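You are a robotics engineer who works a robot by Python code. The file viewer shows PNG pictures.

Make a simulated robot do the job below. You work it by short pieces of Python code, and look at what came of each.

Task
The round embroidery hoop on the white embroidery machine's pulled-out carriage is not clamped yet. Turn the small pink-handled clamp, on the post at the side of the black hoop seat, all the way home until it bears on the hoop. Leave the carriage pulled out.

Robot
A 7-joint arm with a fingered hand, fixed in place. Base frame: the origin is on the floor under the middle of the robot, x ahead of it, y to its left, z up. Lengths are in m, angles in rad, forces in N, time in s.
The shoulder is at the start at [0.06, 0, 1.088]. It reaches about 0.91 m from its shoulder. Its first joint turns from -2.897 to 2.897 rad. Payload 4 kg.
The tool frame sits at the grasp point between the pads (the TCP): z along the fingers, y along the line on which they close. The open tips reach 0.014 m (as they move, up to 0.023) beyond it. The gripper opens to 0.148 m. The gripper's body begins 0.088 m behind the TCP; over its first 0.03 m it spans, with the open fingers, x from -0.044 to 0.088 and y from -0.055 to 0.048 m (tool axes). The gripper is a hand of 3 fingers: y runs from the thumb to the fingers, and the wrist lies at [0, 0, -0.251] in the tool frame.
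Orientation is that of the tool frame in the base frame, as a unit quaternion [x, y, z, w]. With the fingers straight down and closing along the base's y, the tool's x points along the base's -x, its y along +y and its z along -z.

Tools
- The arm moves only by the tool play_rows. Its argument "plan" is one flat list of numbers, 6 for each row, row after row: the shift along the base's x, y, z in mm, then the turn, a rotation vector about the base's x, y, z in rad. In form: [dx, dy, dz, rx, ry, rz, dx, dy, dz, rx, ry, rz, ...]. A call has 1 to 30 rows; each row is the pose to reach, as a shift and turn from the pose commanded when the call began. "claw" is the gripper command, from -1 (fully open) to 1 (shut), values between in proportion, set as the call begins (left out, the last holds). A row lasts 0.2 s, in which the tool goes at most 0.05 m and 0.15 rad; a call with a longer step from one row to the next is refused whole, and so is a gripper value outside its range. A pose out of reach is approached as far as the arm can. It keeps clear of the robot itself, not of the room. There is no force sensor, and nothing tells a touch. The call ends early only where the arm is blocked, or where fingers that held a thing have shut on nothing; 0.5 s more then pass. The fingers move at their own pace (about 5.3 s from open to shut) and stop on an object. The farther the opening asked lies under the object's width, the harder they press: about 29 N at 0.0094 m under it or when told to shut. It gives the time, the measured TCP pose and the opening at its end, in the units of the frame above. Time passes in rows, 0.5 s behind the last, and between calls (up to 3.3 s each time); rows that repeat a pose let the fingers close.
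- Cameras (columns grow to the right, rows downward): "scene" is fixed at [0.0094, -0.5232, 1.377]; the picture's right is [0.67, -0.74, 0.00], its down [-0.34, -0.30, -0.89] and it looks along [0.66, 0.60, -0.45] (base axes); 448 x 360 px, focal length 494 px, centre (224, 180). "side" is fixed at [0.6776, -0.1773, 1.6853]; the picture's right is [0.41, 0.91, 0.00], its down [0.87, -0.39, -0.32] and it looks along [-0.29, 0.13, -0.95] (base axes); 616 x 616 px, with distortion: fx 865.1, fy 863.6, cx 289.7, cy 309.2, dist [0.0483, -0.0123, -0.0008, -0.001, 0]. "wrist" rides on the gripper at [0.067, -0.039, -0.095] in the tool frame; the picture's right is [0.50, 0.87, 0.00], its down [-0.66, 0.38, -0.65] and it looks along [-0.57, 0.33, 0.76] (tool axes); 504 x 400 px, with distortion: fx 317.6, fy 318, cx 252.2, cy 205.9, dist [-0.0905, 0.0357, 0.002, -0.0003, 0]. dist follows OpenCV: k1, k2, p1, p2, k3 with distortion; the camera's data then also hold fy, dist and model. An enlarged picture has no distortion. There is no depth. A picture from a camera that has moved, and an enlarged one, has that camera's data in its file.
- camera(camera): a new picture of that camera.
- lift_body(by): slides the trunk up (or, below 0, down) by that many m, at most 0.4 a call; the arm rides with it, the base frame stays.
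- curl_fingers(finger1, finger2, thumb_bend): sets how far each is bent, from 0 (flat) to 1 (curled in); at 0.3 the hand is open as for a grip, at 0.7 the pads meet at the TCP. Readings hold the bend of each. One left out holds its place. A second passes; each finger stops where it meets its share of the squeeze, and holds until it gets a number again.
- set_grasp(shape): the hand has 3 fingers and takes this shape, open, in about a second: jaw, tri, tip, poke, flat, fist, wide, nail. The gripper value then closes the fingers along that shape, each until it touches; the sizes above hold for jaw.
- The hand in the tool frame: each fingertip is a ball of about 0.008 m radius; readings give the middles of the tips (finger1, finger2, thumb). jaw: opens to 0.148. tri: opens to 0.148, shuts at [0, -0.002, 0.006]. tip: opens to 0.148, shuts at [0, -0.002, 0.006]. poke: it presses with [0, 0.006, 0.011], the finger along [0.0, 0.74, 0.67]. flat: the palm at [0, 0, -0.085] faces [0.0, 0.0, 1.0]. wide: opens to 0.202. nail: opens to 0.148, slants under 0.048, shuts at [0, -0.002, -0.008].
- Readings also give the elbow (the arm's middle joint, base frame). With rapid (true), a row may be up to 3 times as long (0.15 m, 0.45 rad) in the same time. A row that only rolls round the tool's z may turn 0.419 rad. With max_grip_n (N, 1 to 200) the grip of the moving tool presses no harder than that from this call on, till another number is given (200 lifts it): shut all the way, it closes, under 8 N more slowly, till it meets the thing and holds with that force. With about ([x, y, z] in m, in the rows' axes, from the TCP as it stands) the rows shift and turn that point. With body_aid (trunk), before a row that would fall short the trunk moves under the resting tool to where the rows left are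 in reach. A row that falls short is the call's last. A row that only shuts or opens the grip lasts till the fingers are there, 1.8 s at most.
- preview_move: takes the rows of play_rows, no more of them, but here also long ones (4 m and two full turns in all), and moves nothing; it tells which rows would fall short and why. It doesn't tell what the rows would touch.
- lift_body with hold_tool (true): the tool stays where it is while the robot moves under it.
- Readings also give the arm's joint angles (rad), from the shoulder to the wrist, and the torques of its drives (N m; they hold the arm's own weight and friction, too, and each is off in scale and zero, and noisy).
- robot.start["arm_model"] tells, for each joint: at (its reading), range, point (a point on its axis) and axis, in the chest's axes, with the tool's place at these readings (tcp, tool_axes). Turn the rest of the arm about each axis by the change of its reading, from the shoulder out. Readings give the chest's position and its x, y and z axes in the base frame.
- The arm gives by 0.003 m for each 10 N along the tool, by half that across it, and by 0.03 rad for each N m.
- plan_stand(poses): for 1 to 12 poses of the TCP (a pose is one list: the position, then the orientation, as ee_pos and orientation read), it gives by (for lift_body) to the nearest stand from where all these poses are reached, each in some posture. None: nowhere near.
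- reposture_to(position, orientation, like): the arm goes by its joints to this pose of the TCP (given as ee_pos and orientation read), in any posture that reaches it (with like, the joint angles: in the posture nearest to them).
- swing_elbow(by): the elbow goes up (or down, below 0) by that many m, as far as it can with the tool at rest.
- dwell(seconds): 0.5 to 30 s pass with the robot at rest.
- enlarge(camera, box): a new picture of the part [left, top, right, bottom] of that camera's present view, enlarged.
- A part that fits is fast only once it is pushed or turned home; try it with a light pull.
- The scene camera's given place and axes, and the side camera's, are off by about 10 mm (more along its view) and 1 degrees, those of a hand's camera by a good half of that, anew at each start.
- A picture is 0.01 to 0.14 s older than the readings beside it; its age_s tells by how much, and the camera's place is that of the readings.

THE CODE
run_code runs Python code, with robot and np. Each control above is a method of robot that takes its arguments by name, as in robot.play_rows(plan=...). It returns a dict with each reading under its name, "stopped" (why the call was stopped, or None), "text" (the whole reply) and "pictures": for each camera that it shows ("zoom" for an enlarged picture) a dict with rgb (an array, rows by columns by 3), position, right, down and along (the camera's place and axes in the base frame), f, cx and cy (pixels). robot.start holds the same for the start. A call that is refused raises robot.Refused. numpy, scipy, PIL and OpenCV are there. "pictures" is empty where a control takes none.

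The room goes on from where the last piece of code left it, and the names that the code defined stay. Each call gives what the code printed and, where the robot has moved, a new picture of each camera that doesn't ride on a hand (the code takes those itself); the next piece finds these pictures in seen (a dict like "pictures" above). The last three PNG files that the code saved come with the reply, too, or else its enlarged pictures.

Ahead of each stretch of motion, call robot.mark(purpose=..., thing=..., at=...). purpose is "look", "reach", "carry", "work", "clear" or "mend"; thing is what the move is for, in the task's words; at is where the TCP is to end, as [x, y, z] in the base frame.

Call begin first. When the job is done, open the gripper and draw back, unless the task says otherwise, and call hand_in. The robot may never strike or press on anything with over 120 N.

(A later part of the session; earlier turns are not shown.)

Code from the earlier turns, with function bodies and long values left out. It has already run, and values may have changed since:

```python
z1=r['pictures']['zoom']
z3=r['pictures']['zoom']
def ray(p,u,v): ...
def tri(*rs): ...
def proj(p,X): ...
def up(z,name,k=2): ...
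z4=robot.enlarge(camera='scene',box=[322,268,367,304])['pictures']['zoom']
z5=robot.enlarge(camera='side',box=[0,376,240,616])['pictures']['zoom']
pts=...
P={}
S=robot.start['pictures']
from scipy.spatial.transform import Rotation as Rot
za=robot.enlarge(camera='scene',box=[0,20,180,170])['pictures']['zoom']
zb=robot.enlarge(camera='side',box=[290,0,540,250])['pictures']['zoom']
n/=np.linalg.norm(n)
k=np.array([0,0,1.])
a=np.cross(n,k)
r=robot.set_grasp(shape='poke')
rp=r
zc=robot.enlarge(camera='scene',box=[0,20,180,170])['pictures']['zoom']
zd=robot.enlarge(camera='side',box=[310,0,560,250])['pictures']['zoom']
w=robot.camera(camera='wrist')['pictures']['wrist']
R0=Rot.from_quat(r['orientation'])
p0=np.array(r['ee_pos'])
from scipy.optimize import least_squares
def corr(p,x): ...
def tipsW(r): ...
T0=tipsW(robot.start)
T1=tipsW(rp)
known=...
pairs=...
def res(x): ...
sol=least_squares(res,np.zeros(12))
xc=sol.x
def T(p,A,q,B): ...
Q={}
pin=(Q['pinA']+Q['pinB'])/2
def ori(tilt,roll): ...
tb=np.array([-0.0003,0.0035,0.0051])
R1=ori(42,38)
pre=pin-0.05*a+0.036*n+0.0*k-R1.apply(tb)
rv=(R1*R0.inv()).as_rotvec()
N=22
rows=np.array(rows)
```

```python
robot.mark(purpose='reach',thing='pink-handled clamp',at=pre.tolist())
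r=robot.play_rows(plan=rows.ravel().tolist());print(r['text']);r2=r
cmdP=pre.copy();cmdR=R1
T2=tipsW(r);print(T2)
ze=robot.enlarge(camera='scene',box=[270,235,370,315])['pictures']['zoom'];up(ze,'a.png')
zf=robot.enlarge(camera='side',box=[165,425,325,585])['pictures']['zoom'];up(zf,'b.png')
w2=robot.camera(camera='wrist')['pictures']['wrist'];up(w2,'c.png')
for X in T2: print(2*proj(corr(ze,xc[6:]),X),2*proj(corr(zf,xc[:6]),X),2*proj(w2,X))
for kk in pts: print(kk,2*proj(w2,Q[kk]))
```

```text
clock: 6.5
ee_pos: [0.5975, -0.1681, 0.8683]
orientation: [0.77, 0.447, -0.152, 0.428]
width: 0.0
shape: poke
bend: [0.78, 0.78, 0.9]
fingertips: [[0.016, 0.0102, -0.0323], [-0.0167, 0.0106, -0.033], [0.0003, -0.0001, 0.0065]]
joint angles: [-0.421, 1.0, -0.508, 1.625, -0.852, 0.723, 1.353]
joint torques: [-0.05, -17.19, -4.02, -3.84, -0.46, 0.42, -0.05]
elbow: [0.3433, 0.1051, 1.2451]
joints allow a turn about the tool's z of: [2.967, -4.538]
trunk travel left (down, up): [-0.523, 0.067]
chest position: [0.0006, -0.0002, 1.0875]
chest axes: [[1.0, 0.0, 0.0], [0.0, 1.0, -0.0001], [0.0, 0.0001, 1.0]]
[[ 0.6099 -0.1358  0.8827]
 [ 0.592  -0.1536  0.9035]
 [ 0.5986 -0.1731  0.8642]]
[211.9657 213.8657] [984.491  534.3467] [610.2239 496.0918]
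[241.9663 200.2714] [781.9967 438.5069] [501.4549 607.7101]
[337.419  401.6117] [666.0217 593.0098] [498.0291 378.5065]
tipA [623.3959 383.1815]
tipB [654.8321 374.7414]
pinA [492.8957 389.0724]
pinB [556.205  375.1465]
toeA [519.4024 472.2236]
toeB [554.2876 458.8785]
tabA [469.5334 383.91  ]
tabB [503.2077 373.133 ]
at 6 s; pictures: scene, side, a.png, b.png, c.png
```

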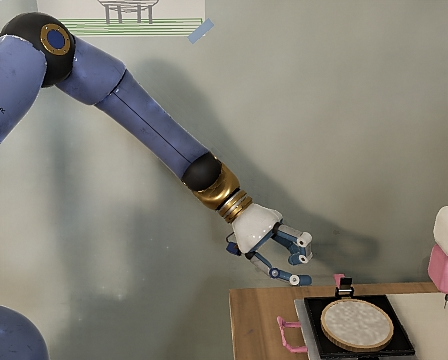

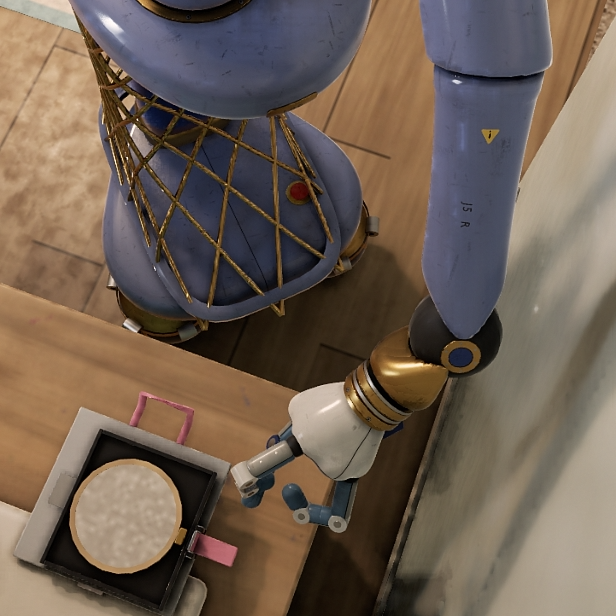

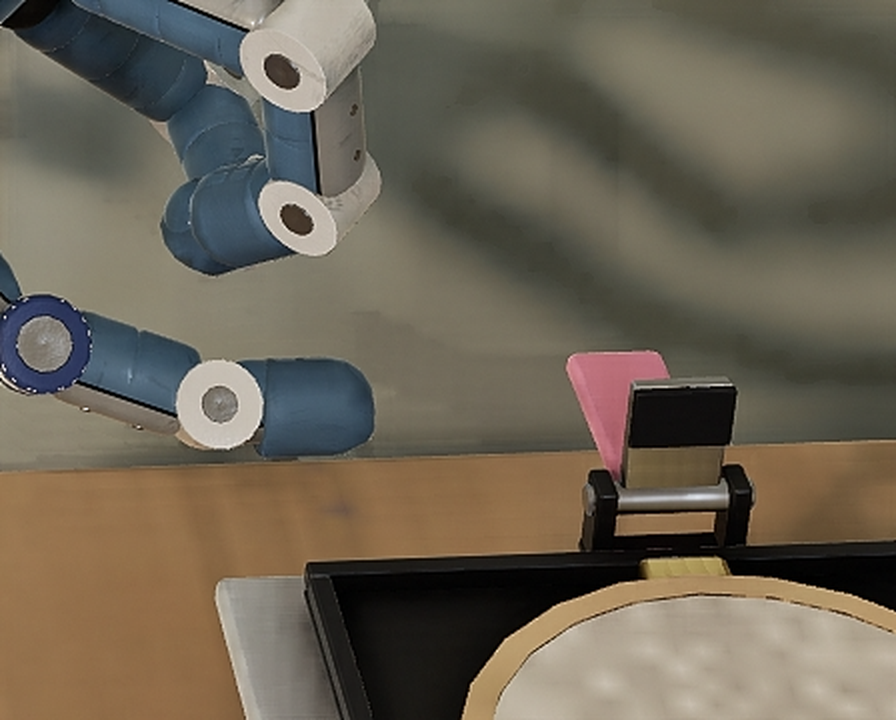

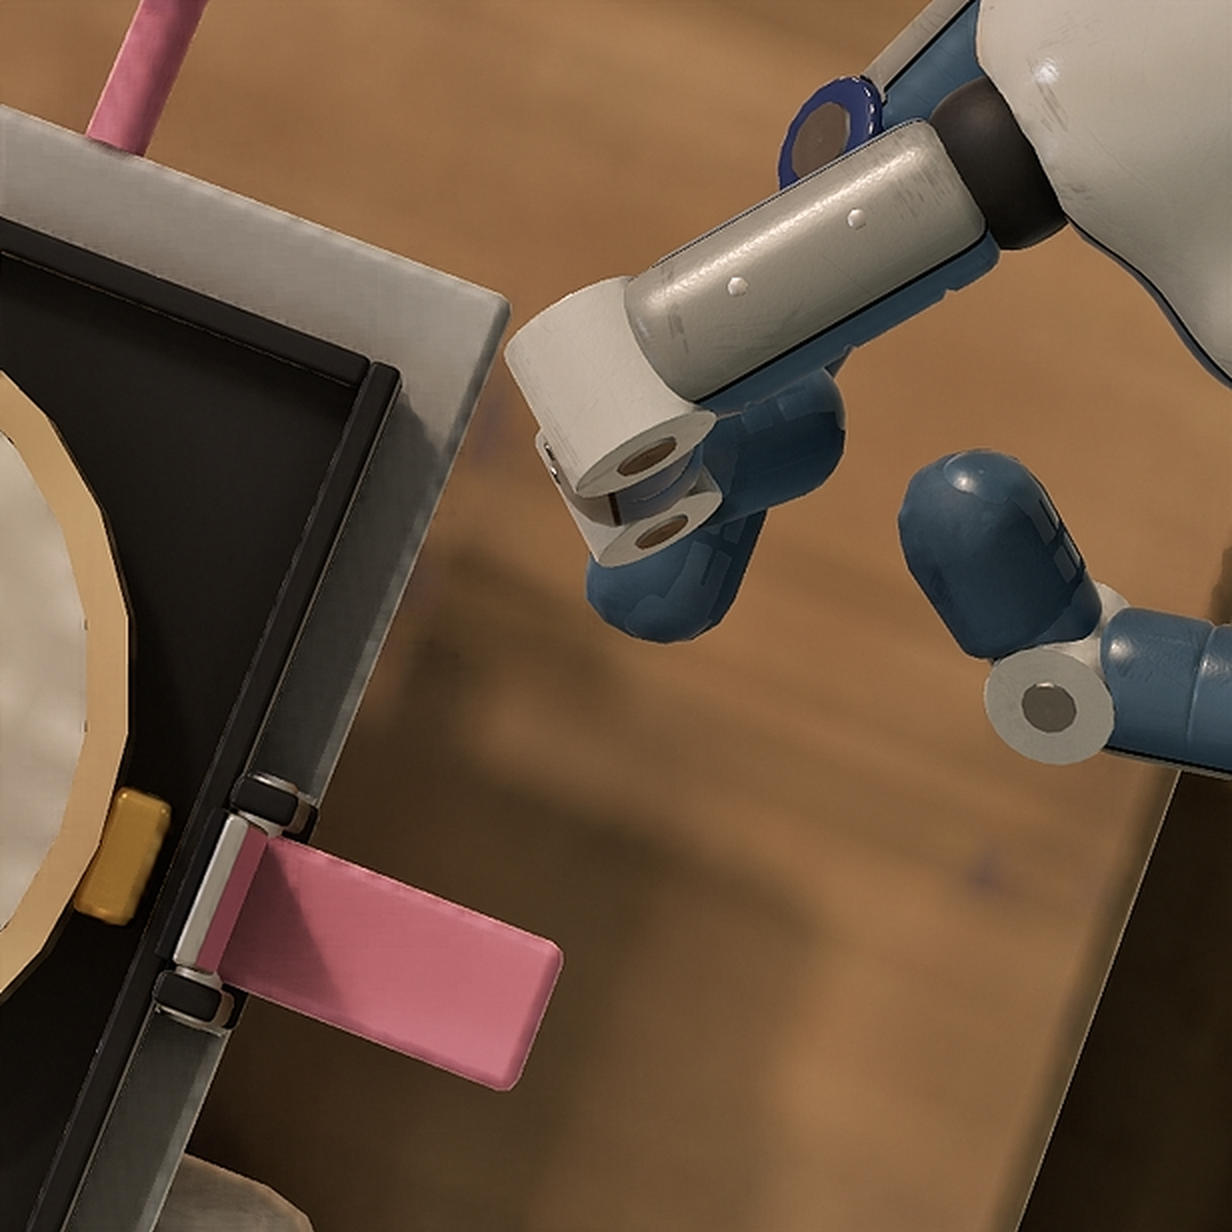

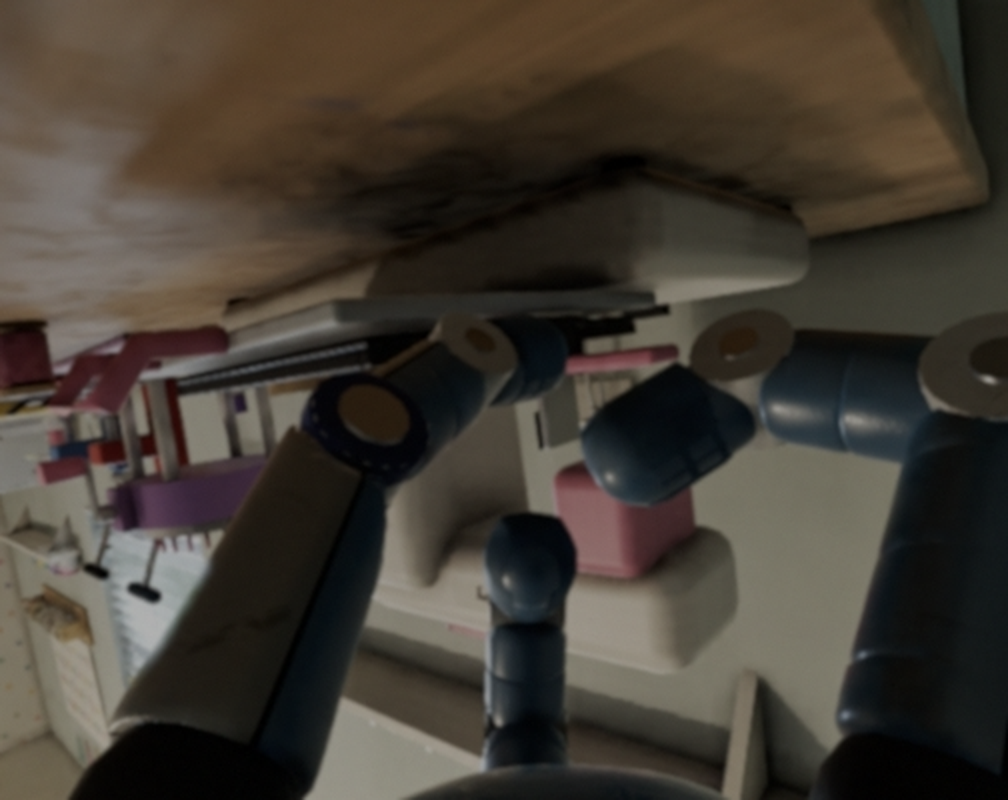

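```python
known+=[('scene',ze,T2[2],(333/2,405/2)),('side',zf,T2[2],(663/2,580/2)),('side',zf,T2[0],(972/2,518/2)),('side',zf,T2[1],(782/2,432/2))]*2
sol=least_squares(res,xc);xc=sol.x;print(xc,sol.cost)
for nm,pp in zip(list(pts)+['s1','s2','s3','s4'],pairs):
    Q[nm],e=T(*pp)
pin=(Q['pinA']+Q['pinB'])/2;print(pin, (Q['s2']-Q['s1'])/np.linalg.norm(Q['s2']-Q['s1']))
B=np.array([a,n,k])
def loc(X):return (B@(np.array(X)-pin).T).T*1000
for nm in Q:print(nm,loc(Q[nm]))
tb=np.array(r2['fingertips'][2])
def tcp(l,R):return pin+np.array(l)@B/1000-R.apply(tb)
def go(path):
    global cmdP,cmdR
    rows=[np.r_[(p-cmdP)*1000,(R*cmdR.inv()).as_rotvec()] for p,R in path]
    r=robot.play_rows(plan=np.ravel(rows).tolist());print(r['text'])
    cmdP,cmdR=path[-1];print('tips',loc(tipsW(r)),'err',(np.array(r['ee_pos'])-cmdP)*1000)
    return r
print(loc(T2[2]))
path=[(tcp(l,R1),R1) for l in [(-47,33,-8),(-37,31,-14),(-25,29,-16.5),(-13,28,-16.5),(-3,28,-16.5),(3,28,-16.5)]]
robot.mark(purpose='reach',thing='pink-handled clamp',at=path[-1][0].tolist())
r=go(path)
def look():
    global ze,zf,zw
    ze=robot.enlarge(camera='scene',box=[305,250,380,310])['pictures']['zoom'];up(ze,'a.png')
    zf=robot.enlarge(camera='side',box=[150,485,260,595])['pictures']['zoom'];up(zf,'b.png')
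    zw=robot.enlarge(camera='wrist',box=[150,100,350,260])['pictures']['zoom'];up(zw,'c.png')
look()
```

```text
[ 0.0037  0.0047  0.007  -0.0037 -0.0126 -0.0088  0.0084  0.0042 -0.0018
  0.0137 -0.0058  0.003 ] 9.290875452248011
[ 0.6124 -0.2348  0.8678] [ 0.707  -0.7072  0.0022]
tipA [-8.6695 37.9206  2.7926]
tipB [ 8.0227 38.1865  2.5222]
pinA [-14.9566  -0.3276   0.2696]
pinB [14.9566  0.3276 -0.2696]
toeA [-9.0108 -0.2781 25.652 ]
toeB [ 8.1193 -0.0014 25.3595]
tabA [ -8.4105 -15.3993  -1.7571]
tabB [  6.5393 -14.2403  -3.3119]
s1 [-66.0872  -6.8091  -6.8273]
s2 [64.7154 -7.2032 -6.5418]
s3 [  64.7359 -126.5814   -9.2511]
s4 [ -66.6278 -126.0157   -7.2098]
[-53.3225  33.9715  -3.5934]
clock: 8.2
ee_pos: [0.6331, -0.2128, 0.8546]
orientation: [0.771, 0.447, -0.152, 0.428]
width: 0.0
shape: poke
bend: [0.78, 0.78, 0.9]
fingertips: [[0.016, 0.0102, -0.0323], [-0.0167, 0.0106, -0.033], [0.0003, -0.0001, 0.0065]]
joint angles: [-0.29, 1.089, -0.487, 1.449, -0.833, 0.716, 1.255]
joint torques: [-0.3, -18.17, -3.89, -4.1, -0.49, 0.37, -0.09]
elbow: [0.3646, 0.0729, 1.2156]
joints allow a turn about the tool's z of: [2.967, -4.363]
trunk travel left (down, up): [-0.523, 0.067]
chest position: [0.0007, -0.0002, 1.0876]
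chest axes: [[1.0, 0.0, -0.0001], [0.0, 1.0, -0.0001], [0.0001, 0.0001, 1.0]]
tips [[-14.7329  61.8018   1.2166]
 [-14.8707  36.5462  22.003 ]
 [  3.4357  27.3757 -17.2973]] err [-0.1066 -0.7554 -0.7841]
at 8 s; pictures: scene, side, a.png, b.png, c.png
```

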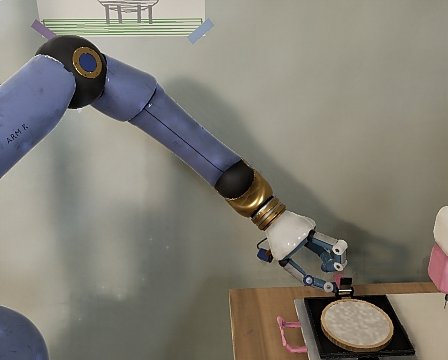

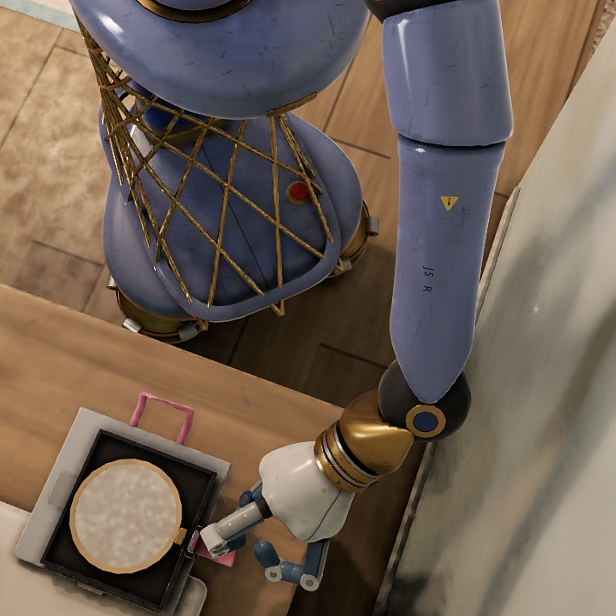

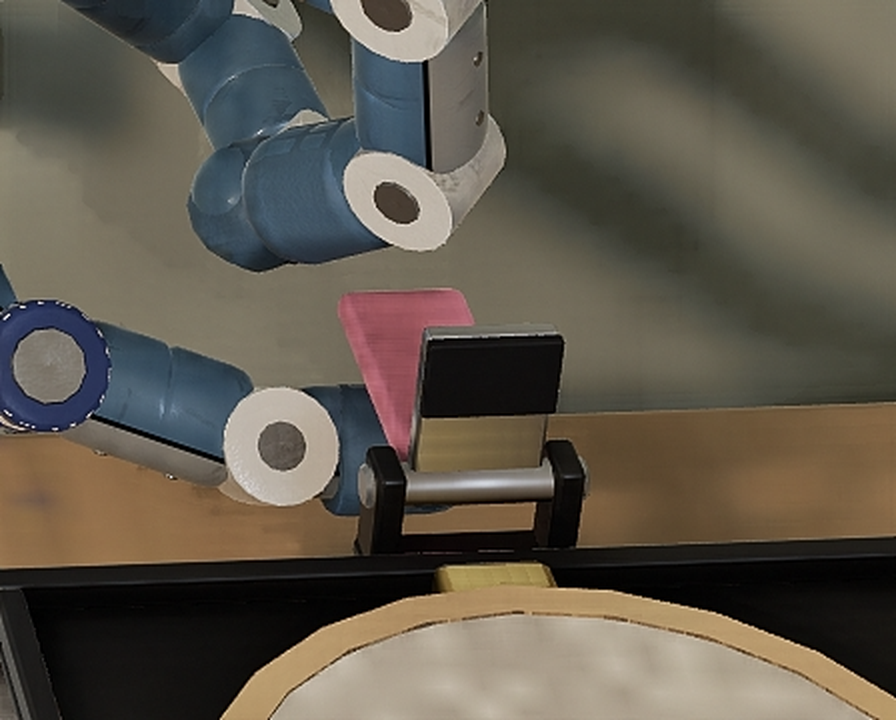

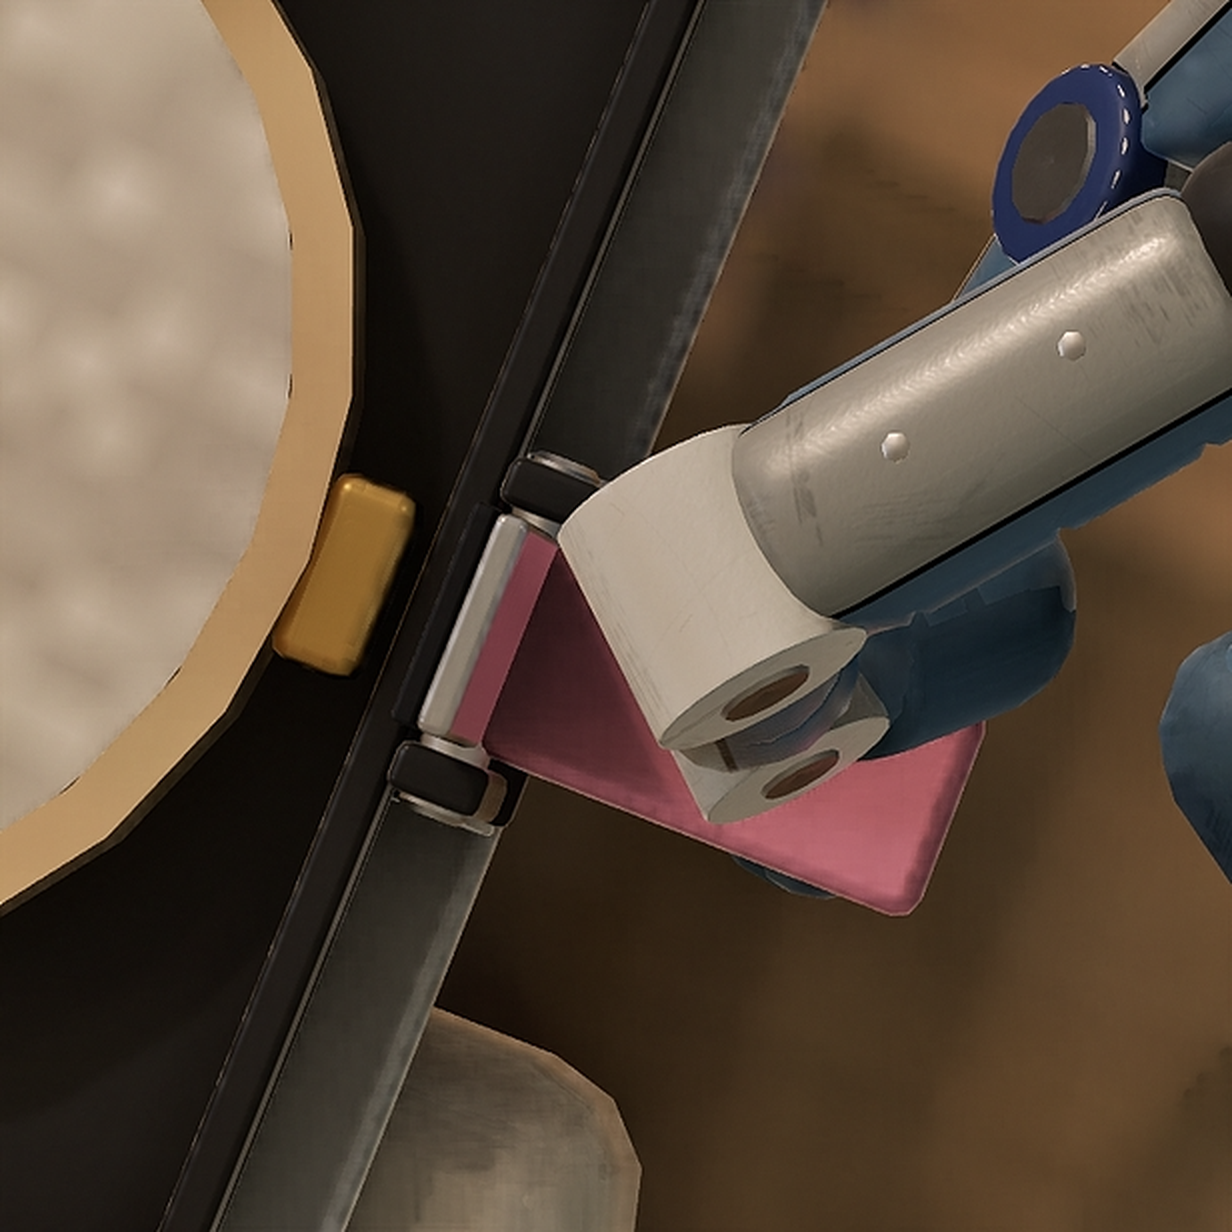

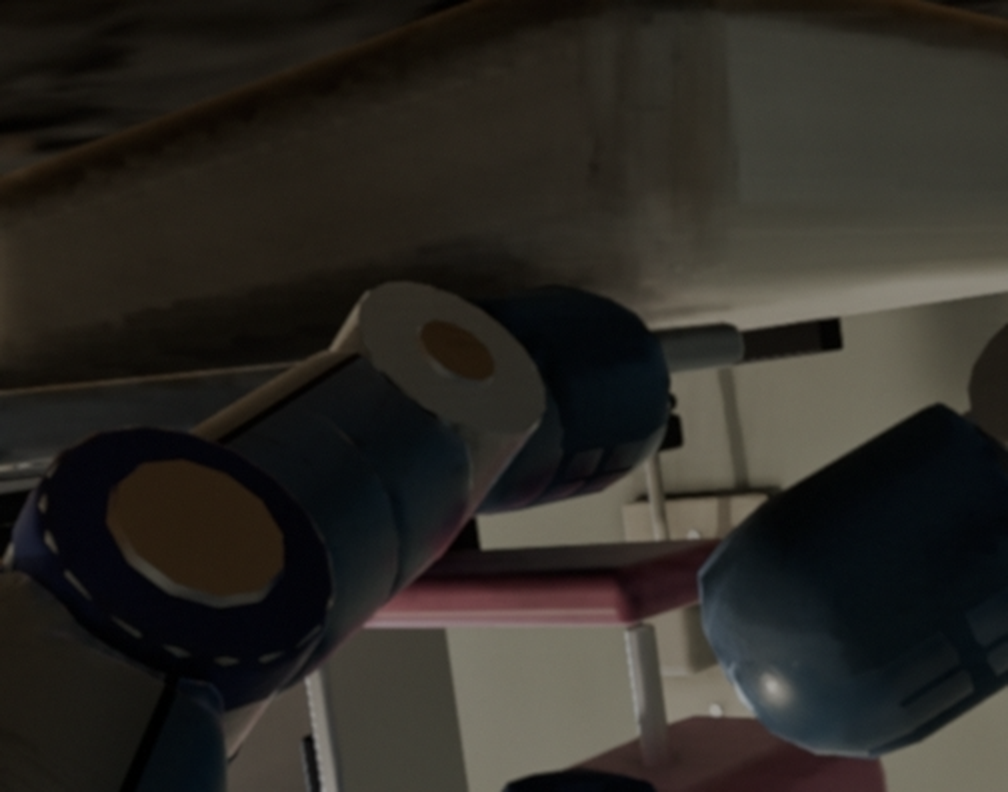

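```python
def arc(th,u=28,v=-11.5,aa=2):
    t=np.radians(th);return (aa,u*np.cos(t)-v*np.sin(t),u*np.sin(t)+v*np.cos(t))
path=[(tcp(arc(th),R1),R1) for th in [-2,5,13,21,29,37,45,53,61,68,74,80]]
robot.mark(purpose='work',thing='pink-handled clamp',at=tcp(arc(92),R1).tolist())
r=go(path);look()
```

```text
clock: 10.9
ee_pos: [0.6243, -0.22, 0.8979]
orientation: [0.771, 0.447, -0.151, 0.428]
width: 0.0
shape: poke
bend: [0.78, 0.78, 0.89]
fingertips: [[0.016, 0.0102, -0.0323], [-0.0167, 0.0106, -0.033], [0.0003, -0.0001, 0.0065]]
joint angles: [-0.297, 0.983, -0.504, 1.517, -0.841, 0.721, 1.204]
joint torques: [0.12, -18.05, -3.37, -4.6, -0.39, 0.43, -0.13]
elbow: [0.3488, 0.0697, 1.2527]
joints allow a turn about the tool's z of: [2.967, -4.363]
trunk travel left (down, up): [-0.523, 0.067]
chest position: [0.0007, -0.0003, 1.0876]
chest axes: [[1.0, 0.0, -0.0001], [0.0, 1.0, 0.0], [0.0001, 0.0, 1.0]]
tips [[-15.9301  50.4545  44.5645]
 [-16.0558  25.1631  65.3074]
 [  2.2766  16.0759  25.9998]] err [ 0.1316 -0.2841  0.4382]
at 11 s; pictures: scene, side, a.png, b.png, c.png
```

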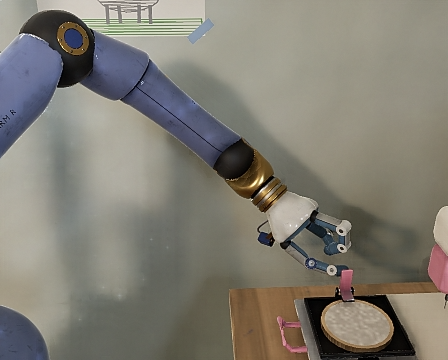

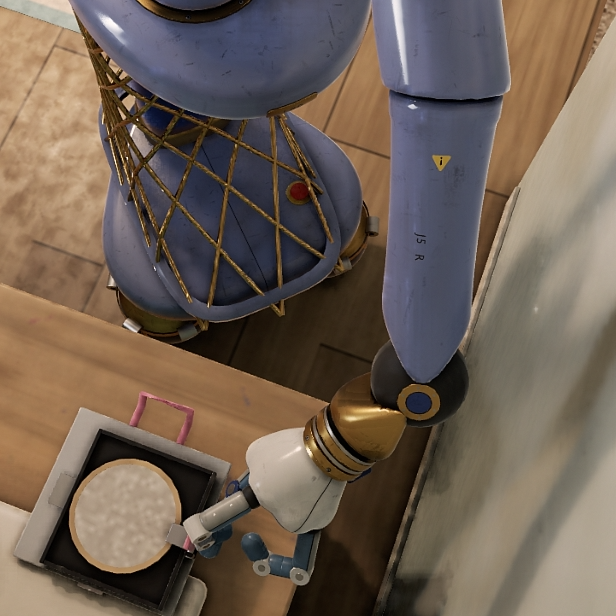

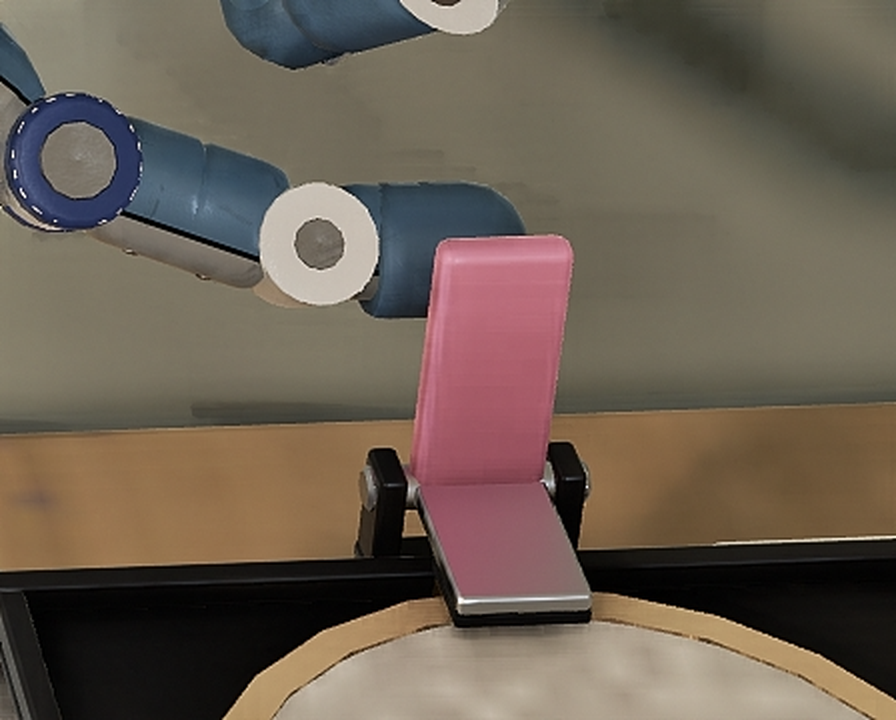

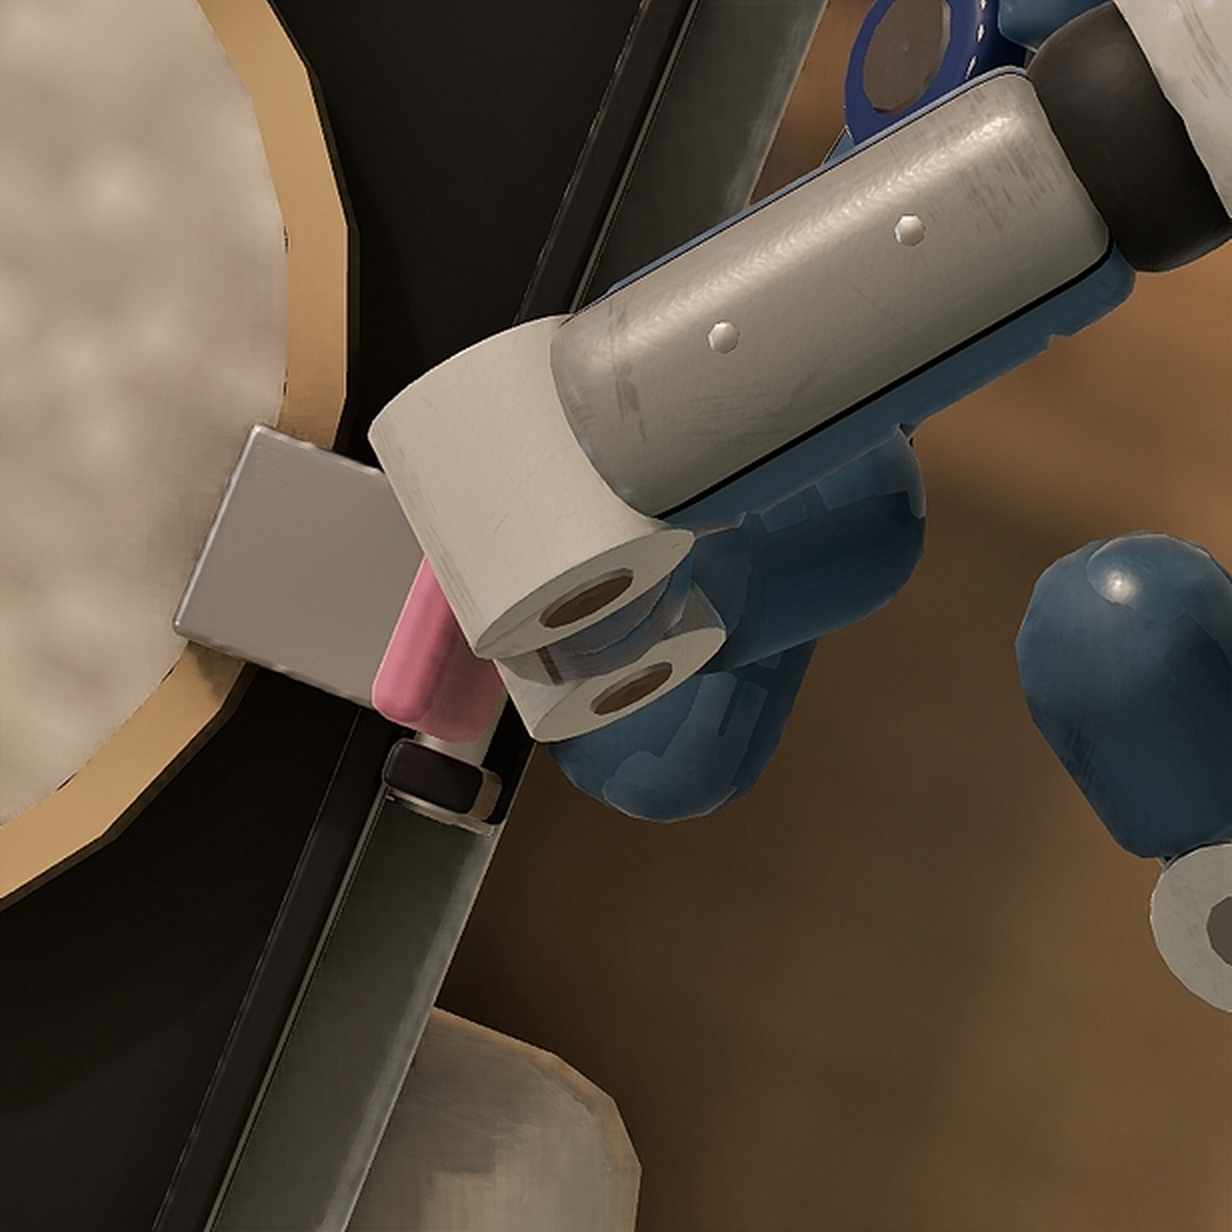

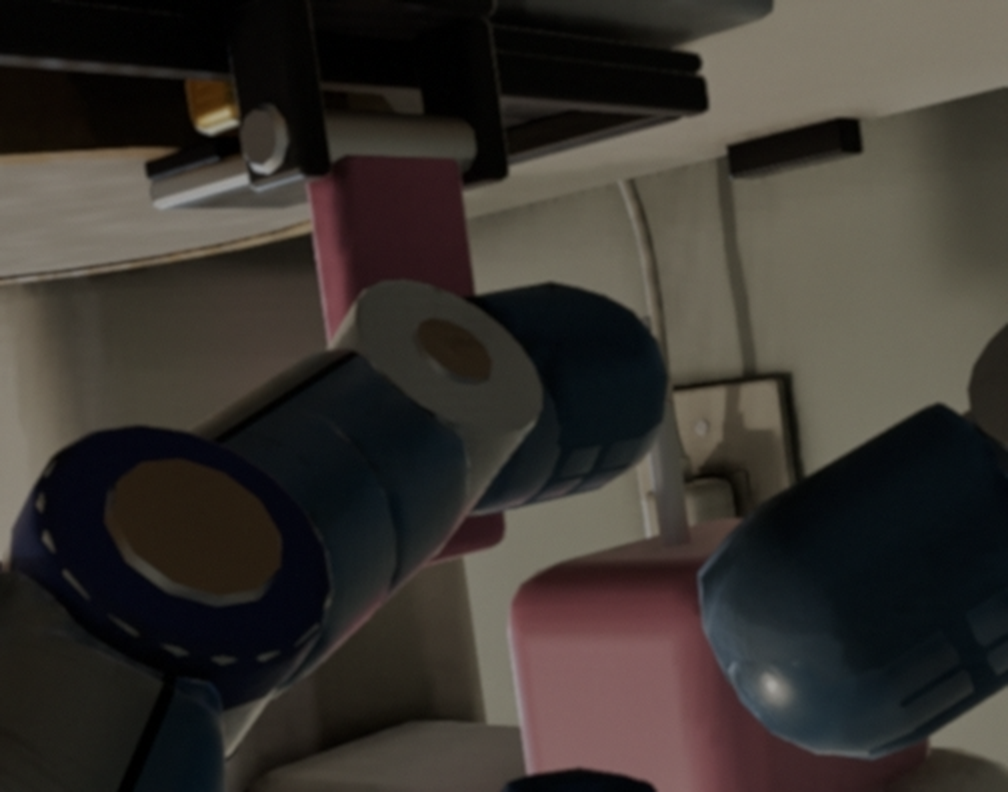

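```python
for A,Bb in [((258,428),(459,600)),((177,628),(590,597)),((385,712),(565,245))]:
    X,e=T(zf,(A[0]/2,A[1]/2),ze,(Bb[0]/2,Bb[1]/2));print(loc(X),e)
ze0,zf0,zw0=ze,zf,zw
path=[(tcp(l,R1),R1) for l in [(2,13.5,27),(2,11.5,27.5),(2,9.5,28)]]
robot.mark(purpose='work',thing='pink-handled clamp',at=path[-1][0].tolist())
r=go(path);look()
```

```text
[ -8.9476 -25.4346   1.5638] [0.0001, 0.0001]
[  8.1496 -25.5622   1.3501] [0.0, 0.0]
[ 7.788  -2.2398 39.9625] [0.0005, 0.0005]
clock: 11.8
ee_pos: [0.6204, -0.2255, 0.9009]
orientation: [0.771, 0.447, -0.151, 0.428]
width: 0.0
shape: poke
bend: [0.78, 0.78, 0.89]
fingertips: [[0.016, 0.0102, -0.0323], [-0.0167, 0.0106, -0.033], [0.0003, -0.0001, 0.0065]]
joint angles: [-0.297, 0.969, -0.517, 1.541, -0.85, 0.705, 1.208]
joint torques: [0.23, -18.13, -3.5, -4.55, -0.45, 0.36, -0.07]
elbow: [0.3486, 0.0689, 1.2525]
joints allow a turn about the tool's z of: [3.142, -4.363]
trunk travel left (down, up): [-0.523, 0.067]
chest position: [0.0006, -0.0002, 1.0876]
chest axes: [[1.0, 0.0, 0.0], [0.0, 1.0, -0.0001], [0.0, 0.0001, 1.0]]
tips [[-14.8175  43.8046  47.5645]
 [-14.9432  18.5131  68.3074]
 [  3.3892   9.4259  28.9998]] err [ 0.947  -1.0421  1.0159]
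at 12 s; pictures: scene, side, a.png, b.png, c.png
```

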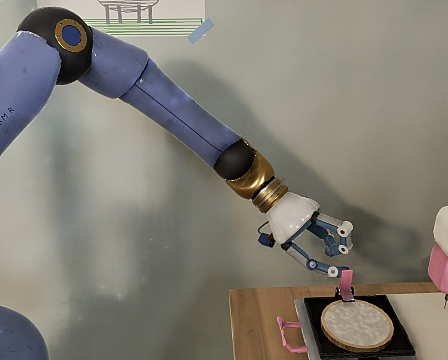

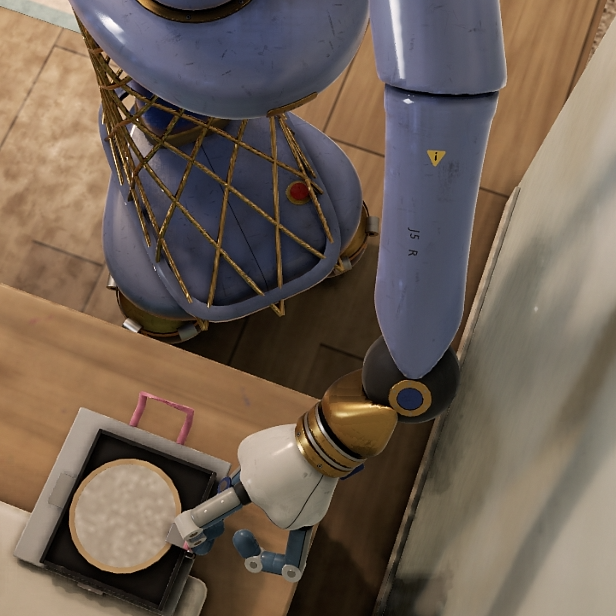

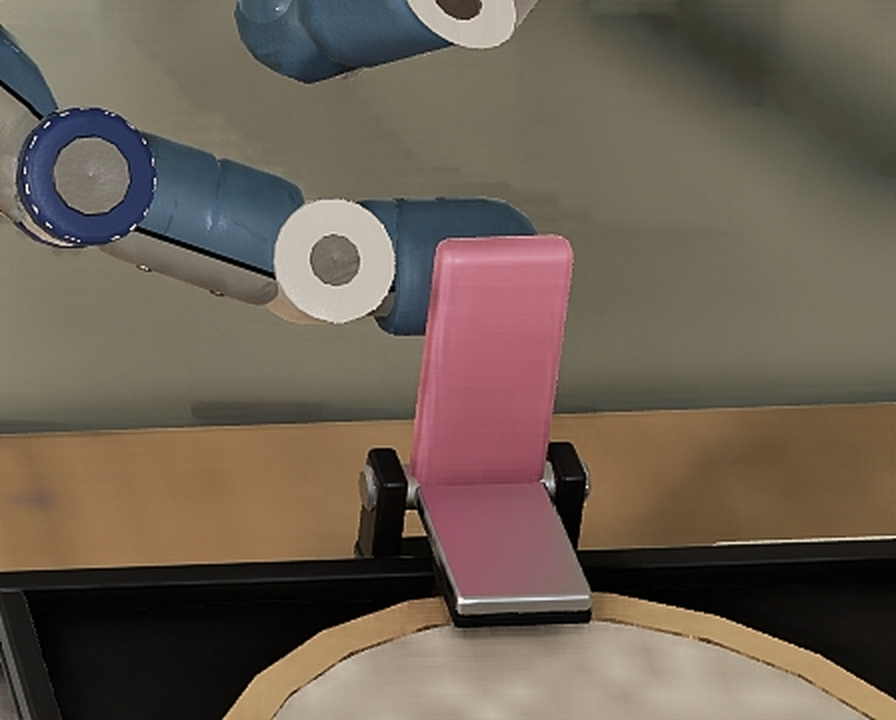

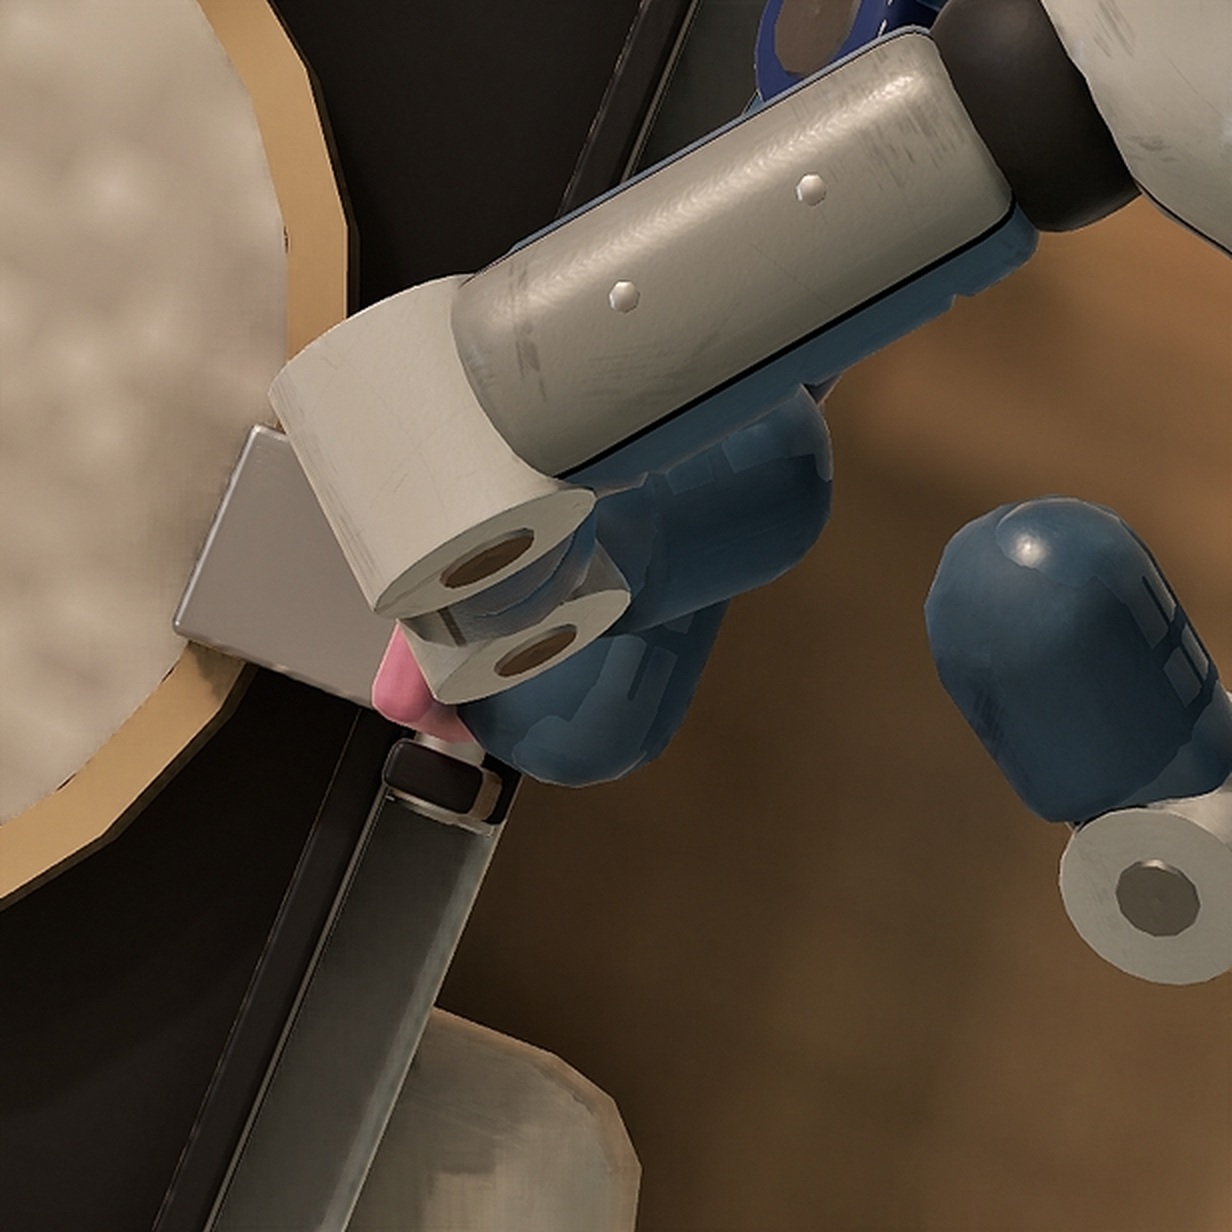

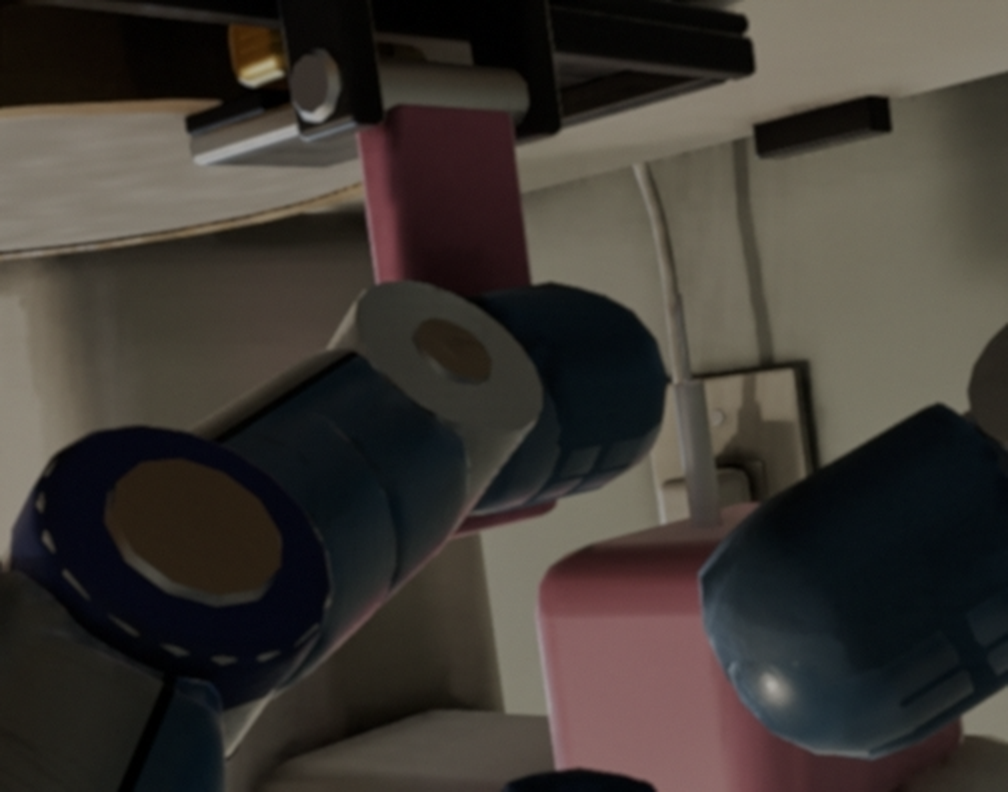

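```python
path=[(tcp(l,R1),R1) for l in [(2,8.2,28),(2,7,28)]]
robot.mark(purpose='work',thing='pink-handled clamp',at=path[-1][0].tolist())
r=go(path);look()
```

```text
clock: 12.5
ee_pos: [0.6185, -0.2266, 0.9001]
orientation: [0.771, 0.447, -0.151, 0.428]
width: 0.0
shape: poke
bend: [0.78, 0.78, 0.9]
fingertips: [[0.016, 0.0102, -0.0323], [-0.0167, 0.0106, -0.033], [0.0003, -0.0001, 0.0065]]
joint angles: [-0.298, 0.967, -0.518, 1.548, -0.852, 0.7, 1.211]
joint torques: [0.48, -17.81, -4.03, -4.11, -0.46, 0.48, -0.05]
elbow: [0.3486, 0.0689, 1.2525]
joints allow a turn about the tool's z of: [3.142, -4.363]
trunk travel left (down, up): [-0.523, 0.067]
chest position: [0.0007, -0.0002, 1.0875]
chest axes: [[1.0, 0.0001, -0.0001], [-0.0001, 1.0, -0.0001], [0.0001, 0.0001, 1.0]]
tips [[-15.3892  41.6848  46.7645]
 [-15.5149  16.3934  67.5074]
 [  2.8175   7.3062  28.1998]] err [ 0.8097 -0.3693  0.2159]
at 12 s; pictures: scene, side, a.png, b.png, c.png
```

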